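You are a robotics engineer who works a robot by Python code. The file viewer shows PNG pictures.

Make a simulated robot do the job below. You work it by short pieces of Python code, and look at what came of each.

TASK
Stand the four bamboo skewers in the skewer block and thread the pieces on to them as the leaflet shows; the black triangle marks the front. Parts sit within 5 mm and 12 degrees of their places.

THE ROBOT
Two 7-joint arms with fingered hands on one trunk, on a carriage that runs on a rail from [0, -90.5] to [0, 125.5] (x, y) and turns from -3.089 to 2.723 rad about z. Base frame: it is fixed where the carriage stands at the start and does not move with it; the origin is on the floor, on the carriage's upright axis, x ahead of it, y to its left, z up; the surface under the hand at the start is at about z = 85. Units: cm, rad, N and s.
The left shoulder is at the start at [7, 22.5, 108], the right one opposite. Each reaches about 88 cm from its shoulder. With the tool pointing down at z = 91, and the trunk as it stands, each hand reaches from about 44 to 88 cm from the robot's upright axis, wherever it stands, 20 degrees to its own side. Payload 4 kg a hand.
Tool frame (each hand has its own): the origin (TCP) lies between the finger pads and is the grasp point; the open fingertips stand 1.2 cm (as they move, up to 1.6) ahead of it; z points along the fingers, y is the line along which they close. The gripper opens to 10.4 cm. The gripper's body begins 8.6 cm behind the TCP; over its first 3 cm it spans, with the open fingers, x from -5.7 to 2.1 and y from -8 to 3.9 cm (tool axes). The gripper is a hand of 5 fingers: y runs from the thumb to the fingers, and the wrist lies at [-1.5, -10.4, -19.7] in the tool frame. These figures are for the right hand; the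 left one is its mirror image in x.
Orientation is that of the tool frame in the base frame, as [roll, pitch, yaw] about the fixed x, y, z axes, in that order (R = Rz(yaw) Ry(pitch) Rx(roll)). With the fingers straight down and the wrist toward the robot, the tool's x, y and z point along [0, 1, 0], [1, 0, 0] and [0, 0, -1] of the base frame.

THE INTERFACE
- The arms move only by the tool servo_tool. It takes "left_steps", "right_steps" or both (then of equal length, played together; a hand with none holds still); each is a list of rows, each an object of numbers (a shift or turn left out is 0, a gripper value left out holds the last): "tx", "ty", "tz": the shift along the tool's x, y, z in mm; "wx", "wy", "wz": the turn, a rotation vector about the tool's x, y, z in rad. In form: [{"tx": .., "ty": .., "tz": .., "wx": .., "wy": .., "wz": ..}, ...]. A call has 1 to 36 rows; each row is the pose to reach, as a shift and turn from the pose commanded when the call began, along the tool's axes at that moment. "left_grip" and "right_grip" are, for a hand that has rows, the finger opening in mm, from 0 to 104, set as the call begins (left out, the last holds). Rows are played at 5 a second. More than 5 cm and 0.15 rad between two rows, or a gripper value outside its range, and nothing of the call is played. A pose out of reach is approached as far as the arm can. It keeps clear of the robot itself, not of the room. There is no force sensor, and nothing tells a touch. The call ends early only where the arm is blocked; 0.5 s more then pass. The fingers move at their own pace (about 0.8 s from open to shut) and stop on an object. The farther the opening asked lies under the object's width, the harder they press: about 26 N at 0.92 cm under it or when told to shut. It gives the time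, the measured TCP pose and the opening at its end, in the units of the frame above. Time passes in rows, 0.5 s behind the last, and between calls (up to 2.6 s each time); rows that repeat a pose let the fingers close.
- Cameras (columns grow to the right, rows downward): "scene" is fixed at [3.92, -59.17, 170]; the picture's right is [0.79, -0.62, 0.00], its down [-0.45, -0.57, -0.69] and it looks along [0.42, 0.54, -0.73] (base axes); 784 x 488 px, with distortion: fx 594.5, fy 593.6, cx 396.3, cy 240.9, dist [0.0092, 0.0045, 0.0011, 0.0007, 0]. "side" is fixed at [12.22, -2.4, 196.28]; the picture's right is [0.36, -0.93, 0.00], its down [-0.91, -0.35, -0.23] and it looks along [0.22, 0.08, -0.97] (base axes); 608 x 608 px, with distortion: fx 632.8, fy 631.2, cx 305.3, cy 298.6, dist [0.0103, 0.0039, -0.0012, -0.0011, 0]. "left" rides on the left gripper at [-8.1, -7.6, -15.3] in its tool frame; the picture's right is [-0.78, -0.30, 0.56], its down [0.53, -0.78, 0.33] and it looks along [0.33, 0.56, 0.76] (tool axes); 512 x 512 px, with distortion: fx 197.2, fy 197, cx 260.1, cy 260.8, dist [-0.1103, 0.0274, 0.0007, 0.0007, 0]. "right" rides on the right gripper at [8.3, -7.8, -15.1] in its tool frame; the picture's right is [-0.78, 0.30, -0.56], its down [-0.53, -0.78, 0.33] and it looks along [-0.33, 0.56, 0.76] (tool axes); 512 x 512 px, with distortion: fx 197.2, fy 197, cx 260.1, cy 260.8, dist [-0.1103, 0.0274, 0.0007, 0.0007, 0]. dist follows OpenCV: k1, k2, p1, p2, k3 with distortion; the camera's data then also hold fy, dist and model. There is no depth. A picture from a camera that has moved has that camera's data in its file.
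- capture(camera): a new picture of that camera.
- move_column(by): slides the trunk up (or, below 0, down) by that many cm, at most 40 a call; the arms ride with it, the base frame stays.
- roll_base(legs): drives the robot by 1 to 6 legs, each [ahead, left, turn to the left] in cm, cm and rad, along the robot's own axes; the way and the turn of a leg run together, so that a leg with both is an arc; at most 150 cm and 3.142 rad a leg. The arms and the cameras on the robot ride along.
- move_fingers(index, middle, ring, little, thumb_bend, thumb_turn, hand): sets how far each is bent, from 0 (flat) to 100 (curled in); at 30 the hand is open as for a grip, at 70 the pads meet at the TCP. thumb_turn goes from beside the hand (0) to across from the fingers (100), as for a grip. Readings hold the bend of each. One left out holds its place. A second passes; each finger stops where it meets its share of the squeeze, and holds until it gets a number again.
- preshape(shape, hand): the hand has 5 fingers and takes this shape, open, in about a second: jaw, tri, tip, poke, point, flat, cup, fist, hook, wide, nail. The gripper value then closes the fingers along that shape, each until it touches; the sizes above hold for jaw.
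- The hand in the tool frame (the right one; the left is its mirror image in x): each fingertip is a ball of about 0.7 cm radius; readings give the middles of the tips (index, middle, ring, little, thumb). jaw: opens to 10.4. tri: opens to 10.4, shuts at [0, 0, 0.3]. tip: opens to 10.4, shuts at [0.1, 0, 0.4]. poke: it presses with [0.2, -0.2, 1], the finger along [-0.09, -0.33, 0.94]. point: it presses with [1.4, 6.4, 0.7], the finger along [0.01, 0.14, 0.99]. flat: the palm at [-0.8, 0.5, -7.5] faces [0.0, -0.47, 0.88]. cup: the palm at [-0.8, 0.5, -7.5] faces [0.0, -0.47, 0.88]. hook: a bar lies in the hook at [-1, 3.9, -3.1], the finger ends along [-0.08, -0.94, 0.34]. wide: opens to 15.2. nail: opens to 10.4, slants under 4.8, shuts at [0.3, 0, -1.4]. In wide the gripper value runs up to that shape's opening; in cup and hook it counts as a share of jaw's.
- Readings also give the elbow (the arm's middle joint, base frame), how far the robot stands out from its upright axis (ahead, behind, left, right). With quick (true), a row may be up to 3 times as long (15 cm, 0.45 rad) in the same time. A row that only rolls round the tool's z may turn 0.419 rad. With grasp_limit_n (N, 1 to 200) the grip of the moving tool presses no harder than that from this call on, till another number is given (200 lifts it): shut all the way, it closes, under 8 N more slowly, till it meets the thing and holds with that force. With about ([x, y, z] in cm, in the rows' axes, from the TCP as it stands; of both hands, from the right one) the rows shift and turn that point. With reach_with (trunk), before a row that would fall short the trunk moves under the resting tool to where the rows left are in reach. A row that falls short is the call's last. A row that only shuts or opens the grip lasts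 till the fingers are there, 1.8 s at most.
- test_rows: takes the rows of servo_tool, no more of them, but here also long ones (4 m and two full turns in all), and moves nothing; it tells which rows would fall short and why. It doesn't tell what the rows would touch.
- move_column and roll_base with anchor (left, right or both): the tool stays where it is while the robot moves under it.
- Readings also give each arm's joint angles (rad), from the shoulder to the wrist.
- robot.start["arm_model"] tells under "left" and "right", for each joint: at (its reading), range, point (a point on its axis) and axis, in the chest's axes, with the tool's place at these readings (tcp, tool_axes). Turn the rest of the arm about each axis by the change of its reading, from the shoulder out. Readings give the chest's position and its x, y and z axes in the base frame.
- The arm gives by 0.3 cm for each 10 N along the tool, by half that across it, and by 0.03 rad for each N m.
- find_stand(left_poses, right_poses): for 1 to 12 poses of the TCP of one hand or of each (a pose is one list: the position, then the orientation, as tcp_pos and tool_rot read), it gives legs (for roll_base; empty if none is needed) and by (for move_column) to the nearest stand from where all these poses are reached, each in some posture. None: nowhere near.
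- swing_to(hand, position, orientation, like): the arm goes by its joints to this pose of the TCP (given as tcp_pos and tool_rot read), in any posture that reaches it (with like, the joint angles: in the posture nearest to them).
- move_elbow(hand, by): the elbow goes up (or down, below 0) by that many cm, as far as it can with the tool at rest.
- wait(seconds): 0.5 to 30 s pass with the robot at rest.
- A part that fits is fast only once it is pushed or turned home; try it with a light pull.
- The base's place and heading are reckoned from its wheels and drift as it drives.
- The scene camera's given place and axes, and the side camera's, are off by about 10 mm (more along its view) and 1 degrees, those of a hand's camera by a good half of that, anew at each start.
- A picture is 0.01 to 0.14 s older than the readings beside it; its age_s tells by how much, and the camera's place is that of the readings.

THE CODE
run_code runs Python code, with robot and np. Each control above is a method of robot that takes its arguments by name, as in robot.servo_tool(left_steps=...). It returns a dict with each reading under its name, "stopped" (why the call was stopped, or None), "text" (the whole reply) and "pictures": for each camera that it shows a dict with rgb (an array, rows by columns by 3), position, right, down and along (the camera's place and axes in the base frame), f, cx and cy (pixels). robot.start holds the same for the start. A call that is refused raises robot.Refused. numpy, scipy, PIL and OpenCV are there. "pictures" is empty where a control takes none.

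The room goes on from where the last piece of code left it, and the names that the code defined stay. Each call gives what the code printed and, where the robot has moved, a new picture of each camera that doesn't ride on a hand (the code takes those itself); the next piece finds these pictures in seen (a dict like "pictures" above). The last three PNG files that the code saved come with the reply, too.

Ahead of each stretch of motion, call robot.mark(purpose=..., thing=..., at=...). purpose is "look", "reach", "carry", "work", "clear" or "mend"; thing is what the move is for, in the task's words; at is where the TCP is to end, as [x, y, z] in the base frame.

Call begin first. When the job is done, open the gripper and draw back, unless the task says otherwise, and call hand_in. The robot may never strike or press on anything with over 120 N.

Request:
begin()

```text
The code runs in /workdir/runs/start0.
time_s: 0.0
left_tcp_pos: [53.78, 31.98, 112.43]
left_tool_rot: [-3.14, -0.001, 1.57]
left_opening: 10.35
left_shape: jaw
left_bend: [30.0, 30.0, 30.0, 30.0, 30.0, 97.0]
left_fingertips: [[-0.58, 5.82, 0.31], [1.12, 5.85, 0.39], [2.78, 6.02, 0.01], [4.33, 5.64, -1.87], [-0.01, -5.93, 0.16]]
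left_joint angles: [1.438, 0.866, -0.553, 1.772, 1.138, -1.991, 0.56]
left_elbow: [30.02, 47.7, 106.62]
right_tcp_pos: [57.63, -8.58, 111.44]
right_tool_rot: [-3.14, 0.0, 1.57]
right_opening: 10.38
right_shape: jaw
right_bend: [30.0, 30.0, 30.0, 30.0, 30.0, 97.0]
right_fingertips: [[0.67, 5.84, 0.29], [-1.08, 5.9, 0.35], [-2.8, 5.86, -0.01], [-4.29, 5.73, -1.87], [0.0, -5.96, 0.23]]
right_joint angles: [1.874, 0.499, -1.274, 1.641, -1.864, 1.714, -2.065]
right_elbow: [36.19, -37.13, 117.9]
trunk travel left (down, up): [-57.5, 36.5]
robot x, y, heading: [-0.11, 0.1, -0.001]
stands out: [65.2, 22.8, 147.5, 112.6]
chest position: [0.06, -0.0, 107.85]
chest axes: [[1.0, 0.0, 0.0], [0.0, 1.0, 0.0], [0.0, 0.0, 1.0]]
at 0 s; pictures: scene, side
```

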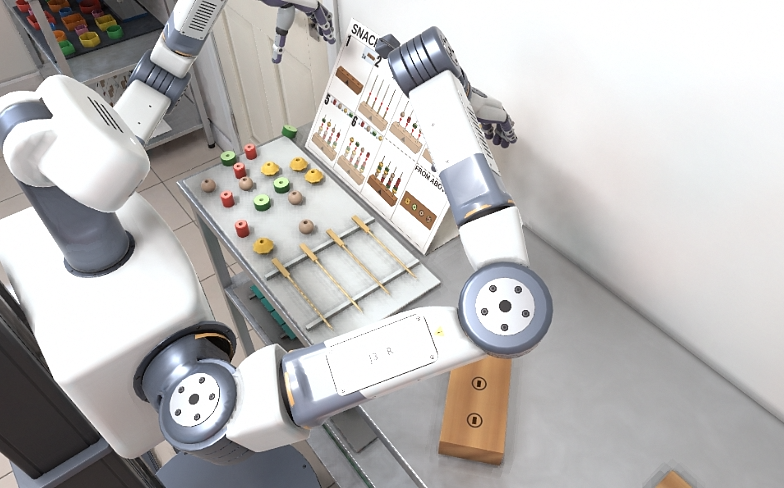

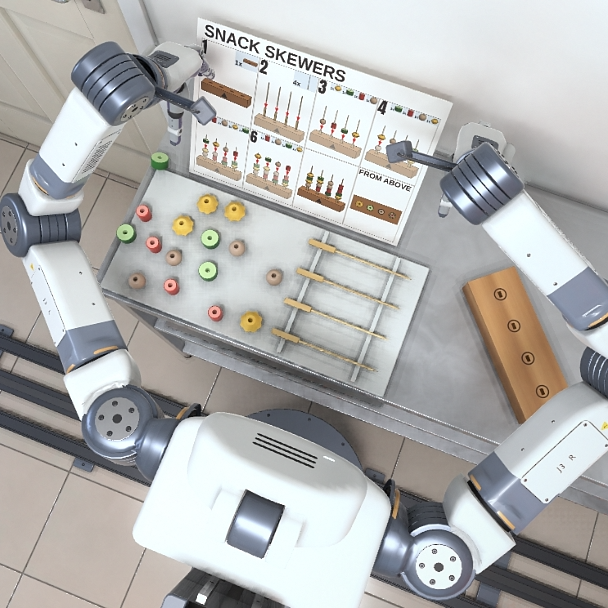

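```python
from PIL import Image
import cv2, json
print(robot.start.keys())
print(robot.start['arm_model'])
P={}
for c in ['scene','side','left','right']:
    r=robot.capture(camera=c)
    P[c]=r['pictures'][c]
    print(c,{k:v for k,v in P[c].items() if k!='rgb'})
def up(img,box,s,name):
    x0,y0,x1,y1=box
    Image.fromarray(img[y0:y1,x0:x1]).resize((int((x1-x0)*s),int((y1-y0)*s)),Image.LANCZOS).save(name)
up(P['side']['rgb'],(180,10,460,260),5,'a.png')
up(P['left']['rgb'],(0,0,512,512),2,'b.png')
up(P['right']['rgb'],(0,0,512,512),2,'c.png')
```

```text
dict_keys(['stopped', 'text', 'time_s', 'left_tcp_pos', 'left_tool_rot', 'left_opening', 'left_shape', 'left_bend', 'left_fingertips', 'left_joint angles', 'left_elbow', 'right_tcp_pos', 'right_tool_rot', 'right_opening', 'right_shape', 'right_bend', 'right_fingertips', 'right_joint angles', 'right_elbow', 'trunk travel left (down, up)', 'robot x, y, heading', 'stands out', 'chest position', 'chest axes', 'pictures', 'arm_model'])
{'left': {'at': [1.43745, 0.86499, -0.55327, 1.77099, 1.13865, -1.9916, 0.5606], 'range': [[-1.15192, 2.96706], [-0.40143, 2.56563], [-2.56563, 2.56563], [0.03491, 2.51327], [-2.86234, 2.86234], [-2.00713, 2.00713], [-3.00197, 3.00197]], 'point': [[7.0, 15.5, 0.0], [7.0, 22.5, 0.0], [13.56, 30.26, -0.88], [29.87, 47.69, -1.35], [35.14, 44.08, 6.9], [43.23, 33.52, 24.12], [46.54, 33.52, 19.73]], 'axis': [[0.0, -1.0, 0.0], [0.133, 0.0, 0.9911], [-0.6429, -0.7611, 0.0863], [0.5719, -0.5519, -0.6069], [-0.3715, 0.4855, -0.7914], [-0.4246, -0.8469, -0.3202], [-0.6018, -0.0002, 0.7986]], 'slides': [False, False, False, False, False, False, False], 'tcp': [53.67, 32.02, 4.39], 'tool_axes': [[0.0, 1.0, 0.0002], [1.0, 0.0, 0.0], [0.0, 0.0002, -1.0]]}, 'right': {'at': [1.87413, 0.49864, -1.27374, 1.64131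, -1.86331, 1.71391, -2.06472], 'range': [[-1.15192, 2.96706], [-0.40143, 2.56563], [-2.56563, 2.56563], [0.03491, 2.51327], [-2.86234, 2.86234], [-2.00713, 2.00713], [-3.00197, 3.00197]], 'point': [[7.0, -15.5, 0.0], [7.0, -22.5, 0.0], [15.55, -27.38, 2.68], [36.19, -37.08, 9.75], [40.87, -29.0, 14.39], [47.16, -10.03, 23.02], [50.47, -10.03, 18.63]], 'axis': [[0.0, -1.0, 0.0], [0.2987, 0.0, -0.9543], [0.8381, -0.4783, 0.2623], [-0.4192, -0.257, 0.8707], [0.2891, 0.8714, 0.3964], [-0.7032, 0.4743, -0.5297], [0.6017, 0.0, -0.7987]], 'slides': [False, False, False, False, False, False, False], 'tcp': [57.6, -8.53, 3.29], 'tool_axes': [[0.0002, 1.0, 0.0002], [1.0, -0.0002, -0.0002], [-0.0002, 0.0002, -1.0]]}}
scene {'position': array([  3.92, -59.17, 170.  ]), 'right': array([ 0.7873, -0.6165,  0.    ]), 'down': array([-0.4483, -0.5725, -0.6865]), 'along': array([ 0.4233,  0.5405, -0.7271]), 'f': 594.5, 'cx': 396.3, 'cy': 240.9, 'fy': 593.6, 'dist': array([0.0092, 0.0045, 0.0011, 0.0007, 0.    ]), 'model': 'radial', 'age_s': 0.036}
side {'position': array([ 12.22,  -2.4 , 196.28]), 'right': array([ 0.356 , -0.9345,  0.    ]), 'down': array([-0.909 , -0.3462, -0.2322]), 'along': array([ 0.217 ,  0.0827, -0.9727]), 'f': 632.8, 'cx': 305.3, 'cy': 298.6, 'fy': 631.2, 'dist': array([ 0.0103,  0.0039, -0.0012, -0.0011,  0.    ]), 'model': 'radial', 'age_s': 0.032}
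left {'position': array([ 46.03,  23.88, 127.65]), 'right': array([-0.2953, -0.7767, -0.5564]), 'down': array([-0.7779,  0.5336, -0.332 ]), 'along': array([ 0.5548,  0.3347, -0.7617]), 'f': 197.2, 'cx': 260.1, 'cy': 260.8, 'fy': 197.0, 'dist': array([-0.1103,  0.0274,  0.0007,  0.0007,  0.    ]), 'model': 'radial', 'age_s': 0.037}
right {'position': array([ 49.72,  -0.4 , 126.45]), 'right': array([ 0.2973, -0.7767,  0.5554]), 'down': array([-0.7769, -0.5349, -0.3321]), 'along': array([ 0.555 , -0.3328, -0.7624]), 'f': 197.2, 'cx': 260.1, 'cy': 260.8, 'fy': 197.0, 'dist': array([-0.1103,  0.0274,  0.0007,  0.0007,  0.    ]), 'model': 'radial', 'age_s': 0.028}
at 0 s; pictures: a.png, b.png, c.png
```

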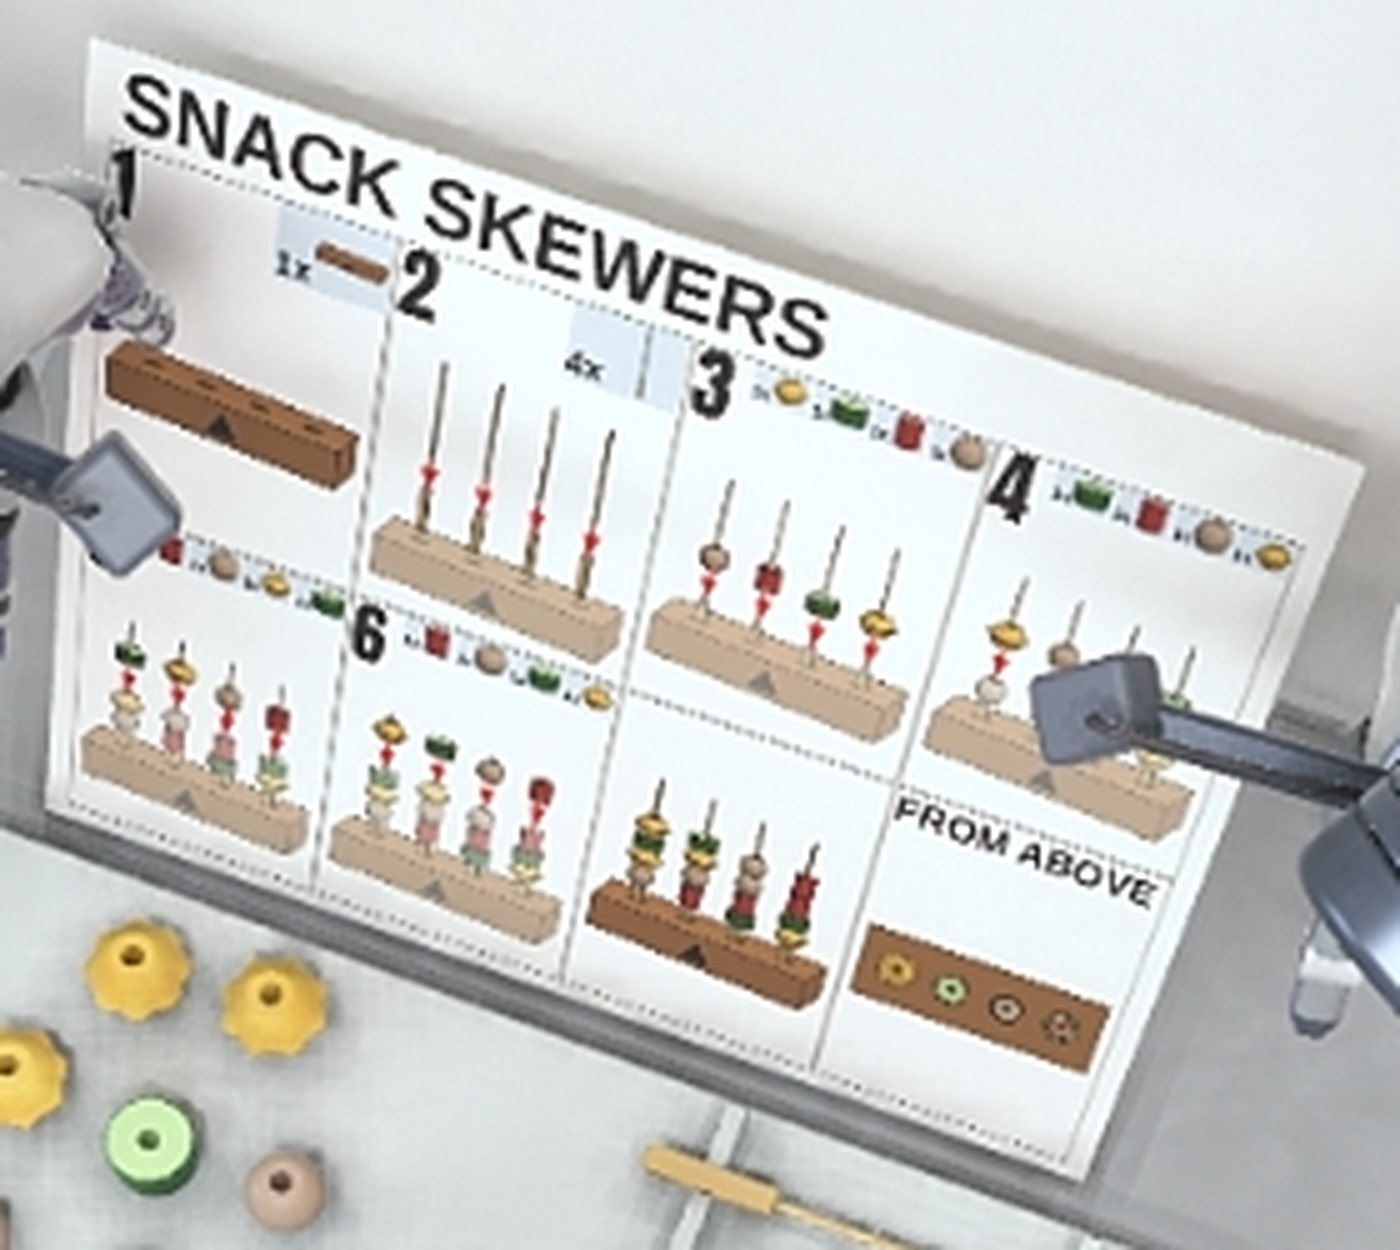

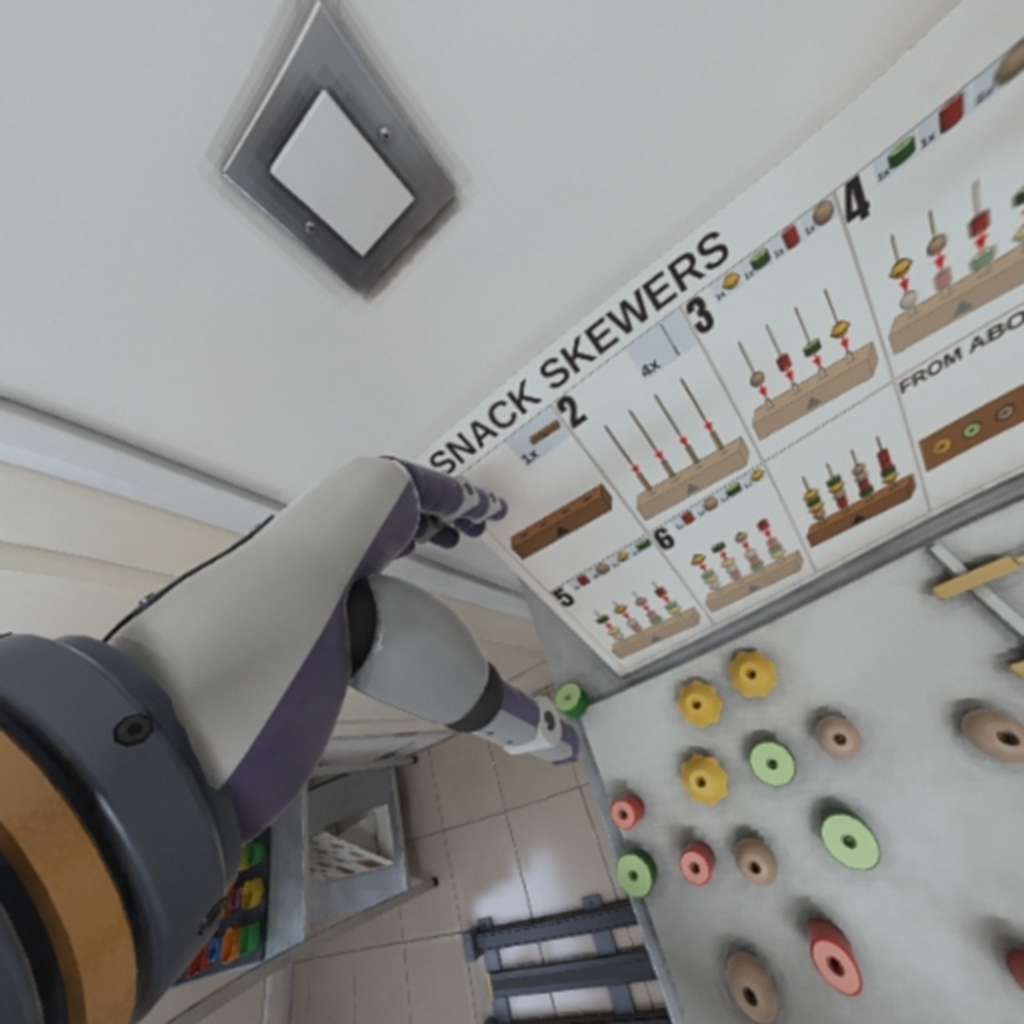

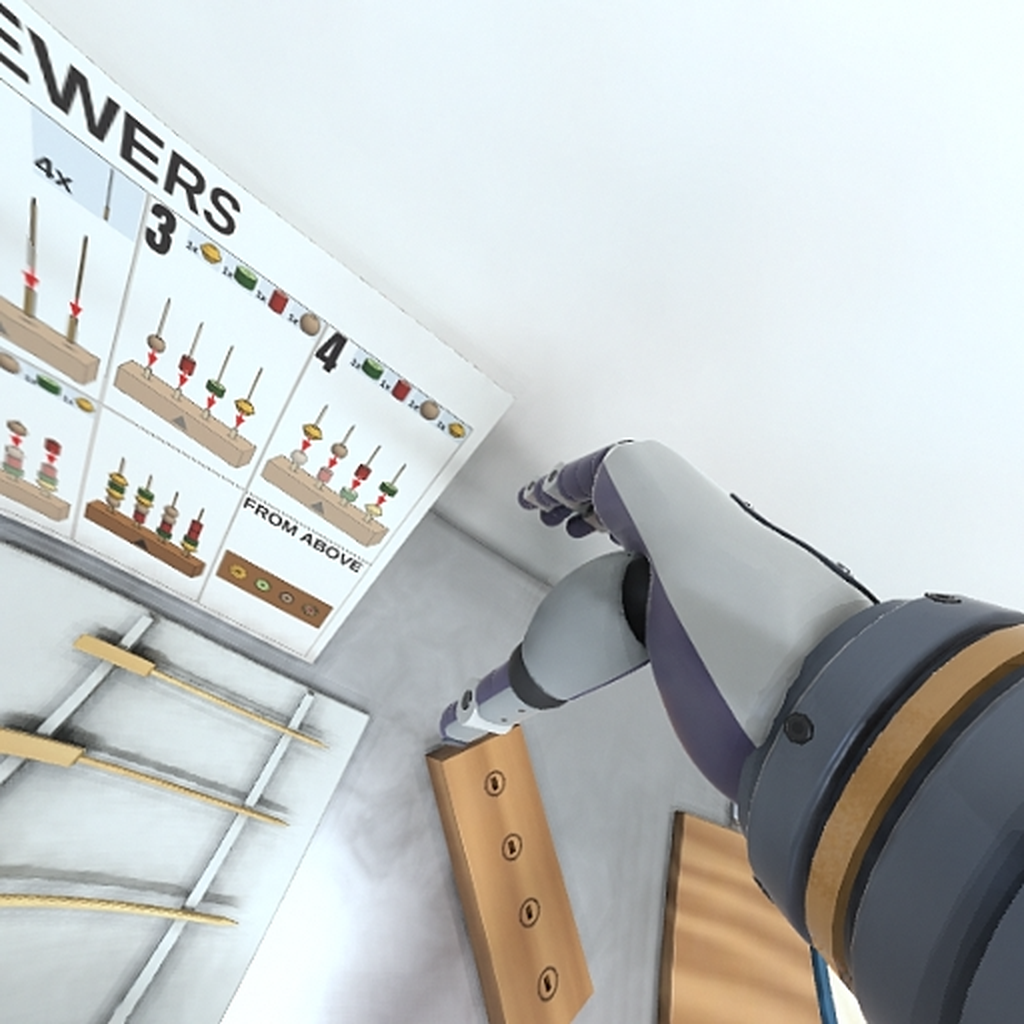

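```python
up(P['side']['rgb'],(440,240,608,440),6,'a.png')
up(P['side']['rgb'],(90,140,440,410),4,'b.png')
up(P['scene']['rgb'],(160,100,540,480),3.5,'c.png')
```

```text
at 0 s; pictures: a.png, b.png, c.png
```

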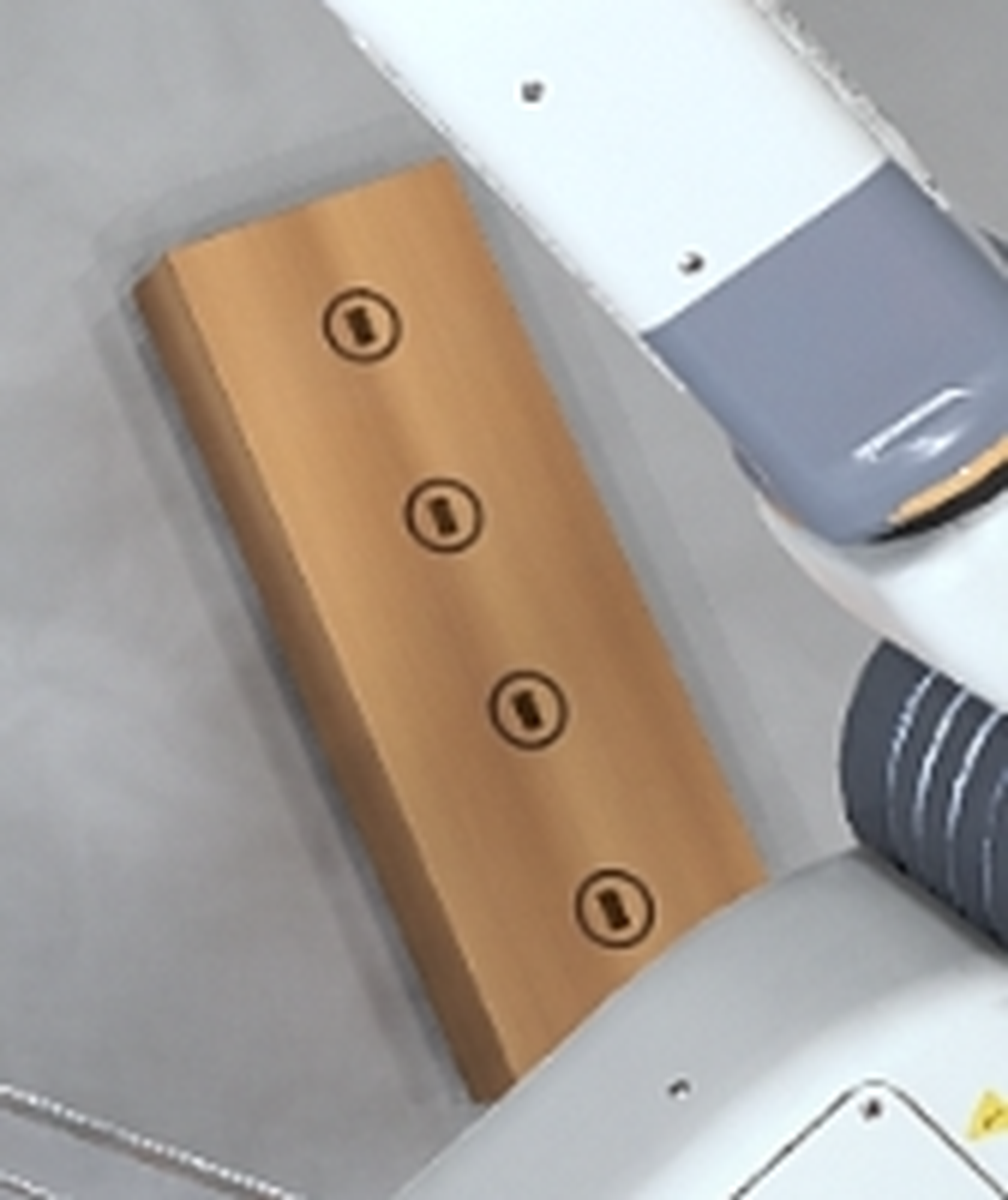

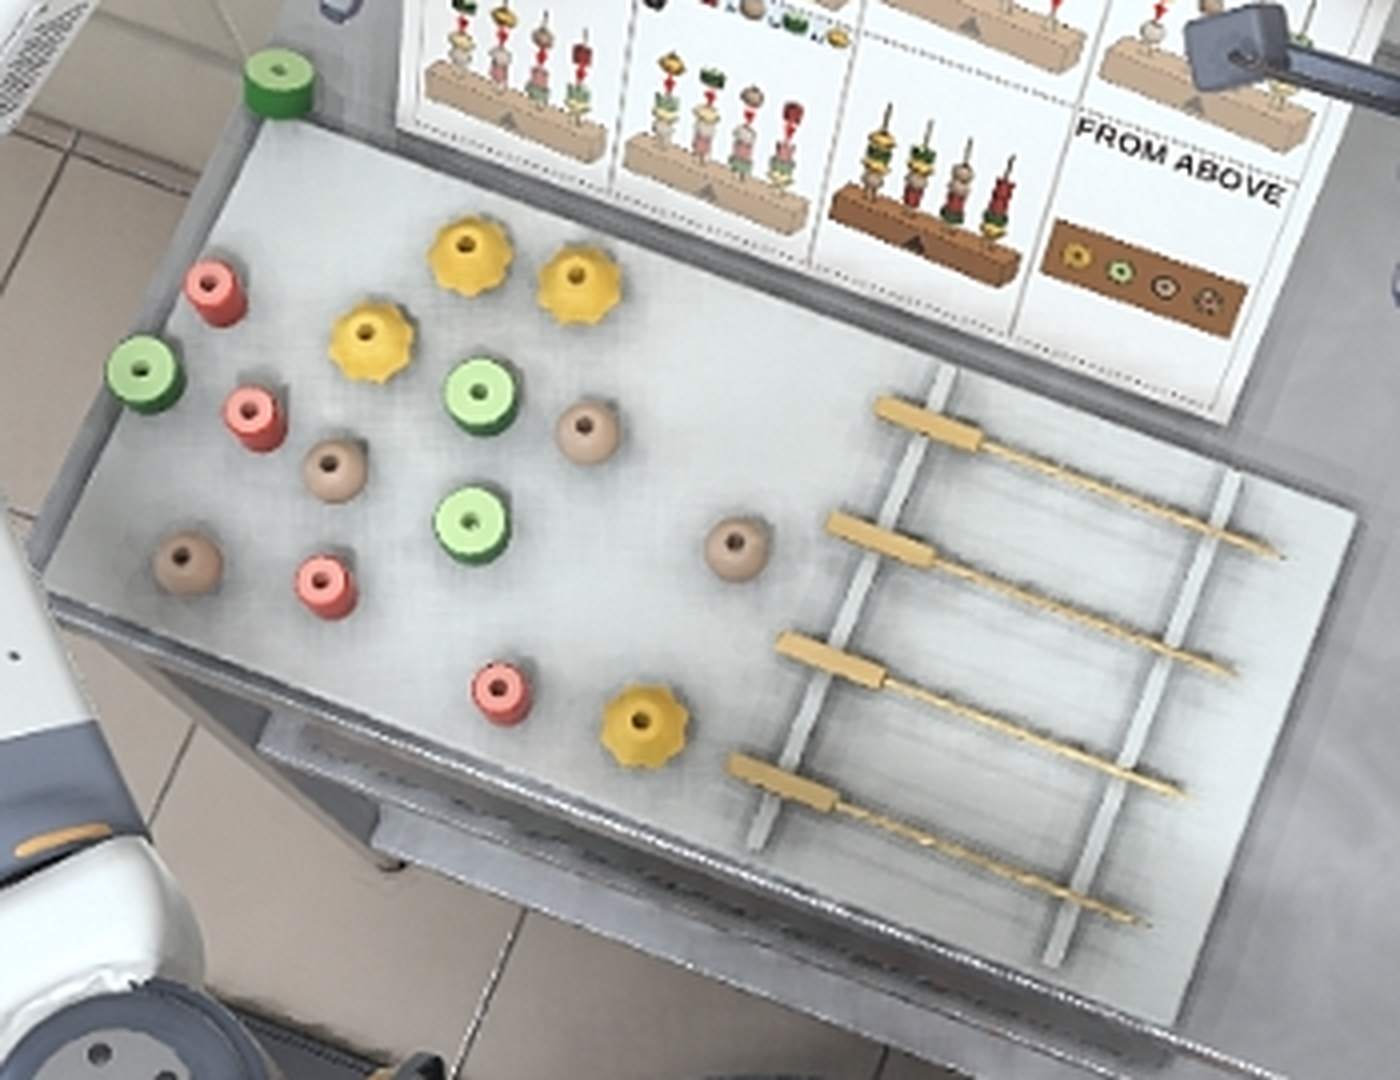

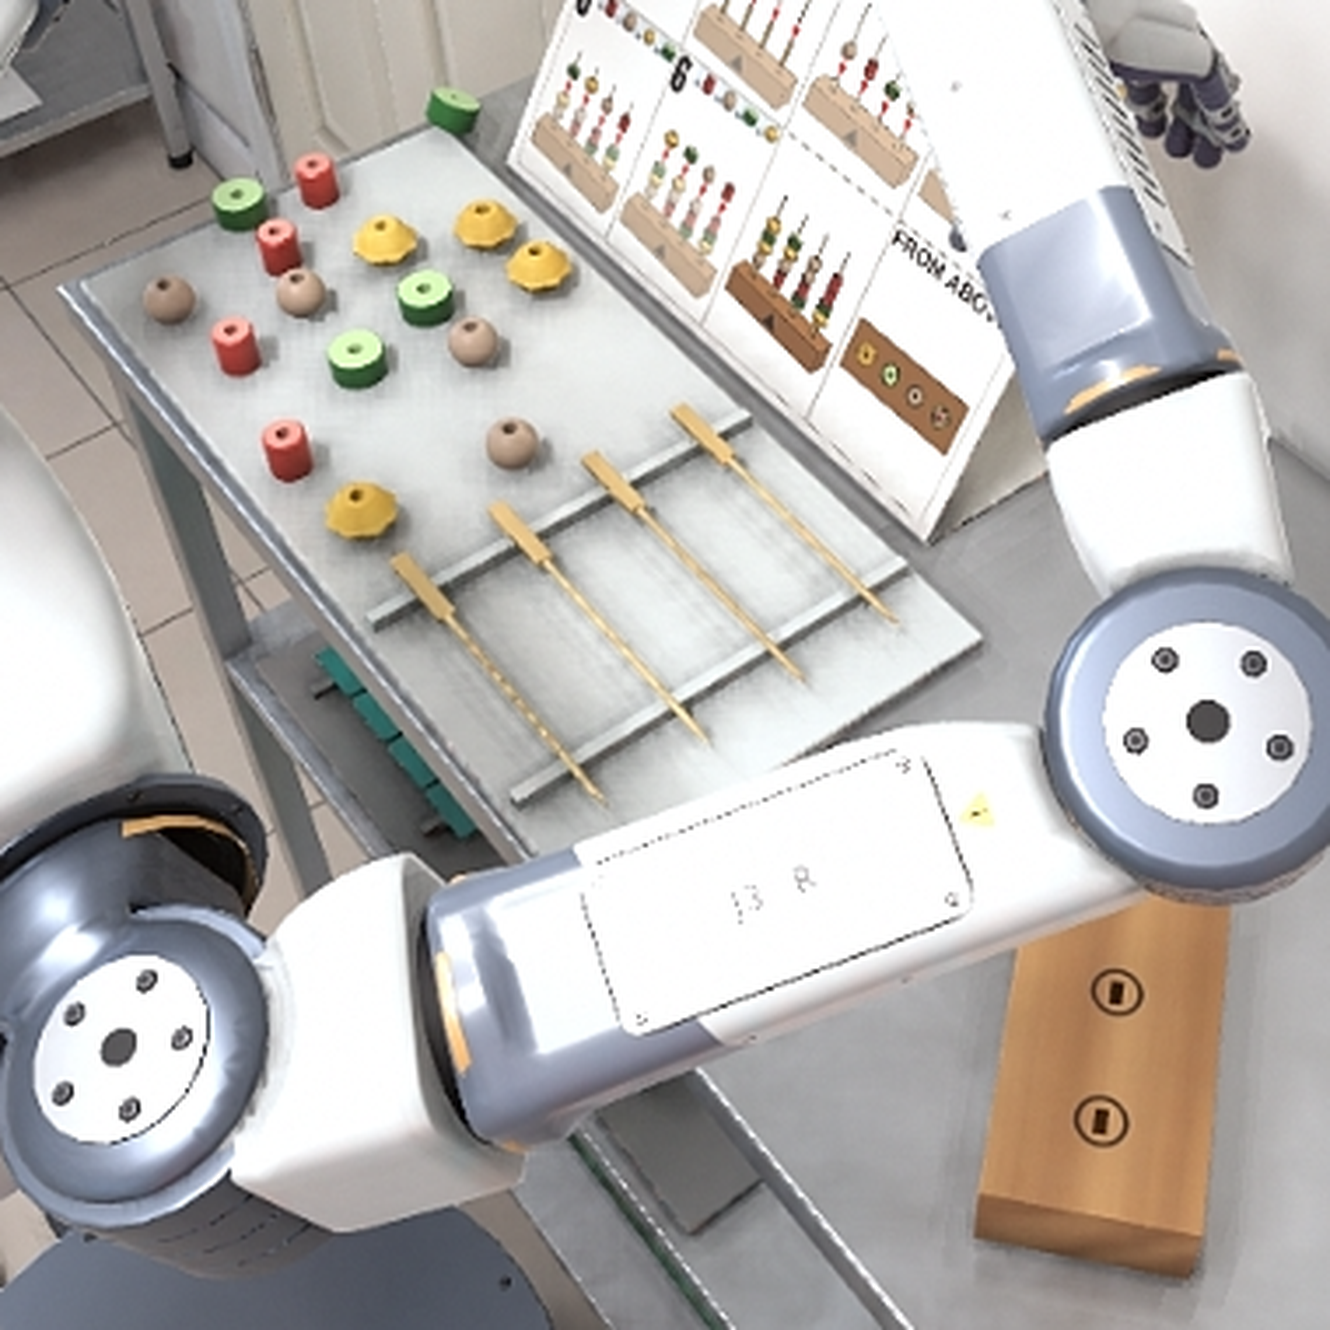

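```python
from scipy.spatial.transform import Rotation as Rot
from scipy.optimize import least_squares
np.set_printoptions(precision=2,suppress=True,linewidth=160)
def K(c): return np.array([[c['f'],0,c['cx']],[0,c['fy'],c['cy']],[0,0,1.]])
def Rc(c):
    R=np.array([c['right'],c['down'],c['along']],float)
    u,s,v=np.linalg.svd(R); return u@v
def ray(c,uv):
    p=cv2.undistortPointsIter(np.array([[uv]],float),K(c),np.array(c['dist'],float),None,None,(3,100,1e-9))[0,0]
    d=Rc(c).T@np.array([p[0],p[1],1.]); return np.array(c['position'],float),d/np.linalg.norm(d)
def proj(c,X):
    X=np.atleast_2d(np.array(X,float)); q=(X-c['position'])@Rc(c).T
    x=q[:,0]/q[:,2]; y=q[:,1]/q[:,2]; k1,k2,p1,p2,k3=c['dist']; r2=x*x+y*y
    f=1+k1*r2+k2*r2*r2+k3*r2**3
    xd=x*f+2*p1*x*y+p2*(r2+2*x*x); yd=y*f+p1*(r2+2*y*y)+2*p2*x*y
    return np.stack([c['f']*xd+c['cx'],c['fy']*yd+c['cy']],1)
def onz(c,uv,z):
    o,d=ray(c,uv); return o+d*(z-o[2])/d[2]
def tri(obs):
    A=np.zeros((3,3));b=np.zeros(3)
    for c,uv in obs:
        o,d=ray(c,uv); M=np.eye(3)-np.outer(d,d); A+=M;b+=M@o
    X=np.linalg.solve(A,b)
    return X,[float(np.linalg.norm(proj(c,X)[0]-uv).round(1)) for c,uv in obs]
def U(x,y,box,s): return ((x+.5)/s-.5+box[0],(y+.5)/s-.5+box[1])
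sd=lambda x,y:U(x,y,(90,140),4); sc=lambda x,y:U(x,y,(160,100),3.5); hc=lambda x,y:U(x,y,(0,0),2); sb=lambda x,y:U(x,y,(440,240),6)
obs={
'G1':dict(side=sd(279,69),scene=sc(455,97),left=hc(569,698)),
'G2':dict(side=sd(140,370),scene=sc(237,192),left=hc(633,875)),
'G3':dict(side=sd(478,392),scene=sc(424,288),left=hc(772,764)),
'G4':dict(side=sd(470,521),scene=sc(354,350),left=hc(849,841)),
'R1':dict(side=sd(208,285),scene=sc(313,164),left=hc(623,814)),
'R2':dict(side=sd(248,410),scene=sc(274,231),left=hc(695,866)),
'R3':dict(side=sd(320,580),scene=sc(231,330),left=hc(836,965)),
'R4':dict(side=sd(498,687),scene=sc(283,434)),
'Y1':dict(side=sd(465,244),scene=sc(482,208),left=hc(696,705)),
'Y2':dict(side=sd(576,275),scene=sc(535,250),left=hc(751,674)),
'Y3':dict(side=sd(365,333),scene=sc(381,224),left=hc(701,782)),
'Y4':dict(side=sd(640,721),scene=sc(356,494)),
'B1':dict(side=sd(181,557),scene=sc(164,285),left=hc(750,996)),
'B2':dict(side=sd(329,464),scene=sc(296,277),left=hc(754,865)),
'B3':dict(side=sd(584,426),scene=sc(469,326),left=hc(840,735)),
'B4':dict(side=sd(735,542),scene=sc(508,428),left=hc(1008,738)),
'T1':dict(side=sd(1286,556),scene=sc(900,627),right=hc(328,746)),
'T2':dict(side=sd(1238,675),scene=sc(806,683),right=hc(290,825)),
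'T3':dict(side=sd(1190,797),scene=sc(711,744),right=hc(238,923)),
'T4':dict(side=sd(1148,924),scene=sc(607,804)),
'N1':dict(side=sd(980,441),scene=sc(728,457),right=hc(152,671)),
'N2':dict(side=sd(932,558),scene=sc(638,508),right=hc(80,757)),
'N3':dict(side=sd(884,680),scene=sc(546,561)),
'N4':dict(side=sd(835,802),scene=sc(448,616)),
'E1':dict(side=sd(877,404),scene=sc(679,407),right=hc(78,640),left=hc(936,593)),
'E2':dict(side=sd(829,520),scene=sc(590,454)),
'E3':dict(side=sd(780,640),scene=sc(496,504)),
'E4':dict(side=sd(731,763),scene=sc(398,556)),
'H1':dict(side=sb(361,326),right=hc(495,783)),
'H2':dict(side=sb(443,516),right=hc(512,847)),
'H3':dict(side=sb(528,710),right=hc(529,912),scene=sc(1117,992)),
'H4':dict(side=sb(614,909),right=hc(547,984),scene=sc(1101,1120)),
'M1':dict(side=sd(1357,514),scene=sc(982,634),right=hc(370,713)),
'L1':dict(side=sd(1226,423),scene=sc(930,541),right=hc(313,663)),
'L2':dict(side=sd(397,128),scene=sc(507,163),left=hc(621,677)),
'L3':dict(side=U(1365,465,(180,10),5),right=hc(514,397)),
'C1':dict(side=sb(168,253),right=hc(441,762)),
}
for k,o in obs.items():
    X,e=tri([(P[c],uv) for c,uv in o.items()]); print(k,X,e)
```

```text
G1 [51.67 40.81 91.66] [5.7, 2.6, 3.6]
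G2 [36.82 41.36 90.65] [7.3, 2.8, 5.3]
G3 [41.26 27.38 90.03] [7.4, 3.9, 5.6]
G4 [35.65 25.48 89.68] [7.1, 3.8, 6.7]
R1 [41.26 39.77 91.7 ] [7.3, 2.7, 5.1]
R2 [36.61 36.01 91.16] [7.0, 2.9, 5.5]
R3 [30.67 30.15 90.72] [6.9, 3.5, 8.3]
R4 [28.53 19.83 92.35] [3.9, 3.6]
Y1 [47.07 30.21 91.38] [7.3, 3.6, 5.3]
Y2 [47.59 25.24 91.  ] [7.5, 4.1, 5.6]
Y3 [41.74 32.69 91.24] [7.4, 3.3, 5.4]
Y4 [29.37 13.71 92.24] [4.3, 4.1]
B1 [29.53 36.24 90.56] [7.1, 3.1, 7.7]
B2 [35.74 31.95 90.7 ] [7.5, 3.4, 6.3]
B3 [41.4  22.28 90.46] [7.5, 4.1, 6.1]
B4 [38.79 14.24 90.1 ] [7.2, 4.9, 9.3]
T1 [47.35 -8.67 88.83] [7.4, 4.9, 4.7]
T2 [41.5  -8.58 88.76] [7.1, 4.9, 4.3]
T3 [35.71 -8.46 88.45] [7.0, 5.3, 4.4]
T4 [29.23 -9.19 90.59] [4.8, 5.1]
N1 [47.23  5.4  90.03] [7.0, 3.3, 5.2]
N2 [41.61  5.63 89.41] [7.2, 3.6, 7.1]
N3 [35.    4.83 90.96] [4.5, 4.4]
N4 [29.32  4.93 90.75] [4.4, 4.4]
E1 [47.56 10.86 88.76] [7.9, 5.7, 2.5, 5.8]
E2 [40.76  9.52 91.29] [4.8, 4.5]
E3 [35.01  9.59 91.18] [4.6, 4.4]
E4 [29.26  9.61 91.14] [4.4, 4.3]
H1 [ 49.55 -25.04  87.42] [0.0, 0.0]
H2 [ 44.73 -28.78  87.93] [0.2, 0.2]
H3 [ 40.47 -31.23  90.77] [7.5, 4.1, 7.7]
H4 [ 35.94 -35.02  90.75] [7.4, 4.2, 8.2]
M1 [ 50.81 -11.01  87.79] [8.3, 5.3, 4.8]
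L1 [52.67 -4.42 88.03] [7.4, 5.2, 4.2]
L2 [51.92 35.86 89.16] [6.7, 3.4, 4.5]
L3 [ 67.16  -4.32 111.62] [4.8, 6.3]
C1 [ 49.75 -19.01  86.83] [1.0, 0.9]
at 0 s; pictures: none, as the robot has not moved
```

```python
import os; print(os.cpu_count())
S0=robot.start
def pose(r,h):
    return np.array(r[h+'_tcp_pos'],float),Rot.from_euler('xyz',r[h+'_tool_rot']).as_matrix()
def tips(r,h):
    p,R=pose(r,h); return p+np.array(r[h+'_fingertips'])@R.T
from PIL import ImageDraw
def crop(c,box,s,pts=None,gam=1):
    x0,y0,x1,y1=[int(v) for v in box]
    im=Image.fromarray(c['rgb']).crop((x0,y0,x1,y1)).resize((int((x1-x0)*s),int((y1-y0)*s)),Image.BICUBIC)
    if gam!=1: im=Image.fromarray((255*(np.array(im)/255.)**gam).astype(np.uint8))
    if pts is not None:
        d=ImageDraw.Draw(im)
        for u,v in pts:
            x=(u-x0+.5)*s-.5;y=(v-y0+.5)*s-.5
            d.line([x-4,y,x+4,y],fill=(255,0,0));d.line([x,y-4,x,y+4],fill=(255,0,0))
    return im
def mosaic(ims,name,cols=None):
    cols=cols or len(ims); rows=[ims[i:i+cols] for i in range(0,len(ims),cols)]
    W=max(sum(i.width for i in r) for r in rows);H=sum(max(i.height for i in r) for r in rows)
    M=Image.new('RGB',(W,H));y=0
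    for r in rows:
        x=0
        for i in r: M.paste(i,(x,y));x+=i.width
        y+=max(i.height for i in r)
    M.save(name)
T=np.vstack([tips(S0,'left'),tips(S0,'right')])
mosaic([crop(P['scene'],(260,0,350,80),7,proj(P['scene'],T)),crop(P['scene'],(450,80,540,160),7,proj(P['scene'],T)),
 crop(P['side'],(140,60,230,160),7,proj(P['side'],T)),crop(P['side'],(420,130,510,230),7,proj(P['side'],T))],'a.png',2)
mosaic([crop(P['left'],(180,210,310,400),5,proj(P['left'],T),.7),crop(P['right'],(200,200,330,390),5,proj(P['right'],T),.7)],'b.png')
mosaic([crop(P['left'],(280,220,480,340),7),crop(P['right'],(30,130,230,290),7)],'c.png',1)
```

```text
2
at 0 s; pictures: a.png, b.png, c.png
```

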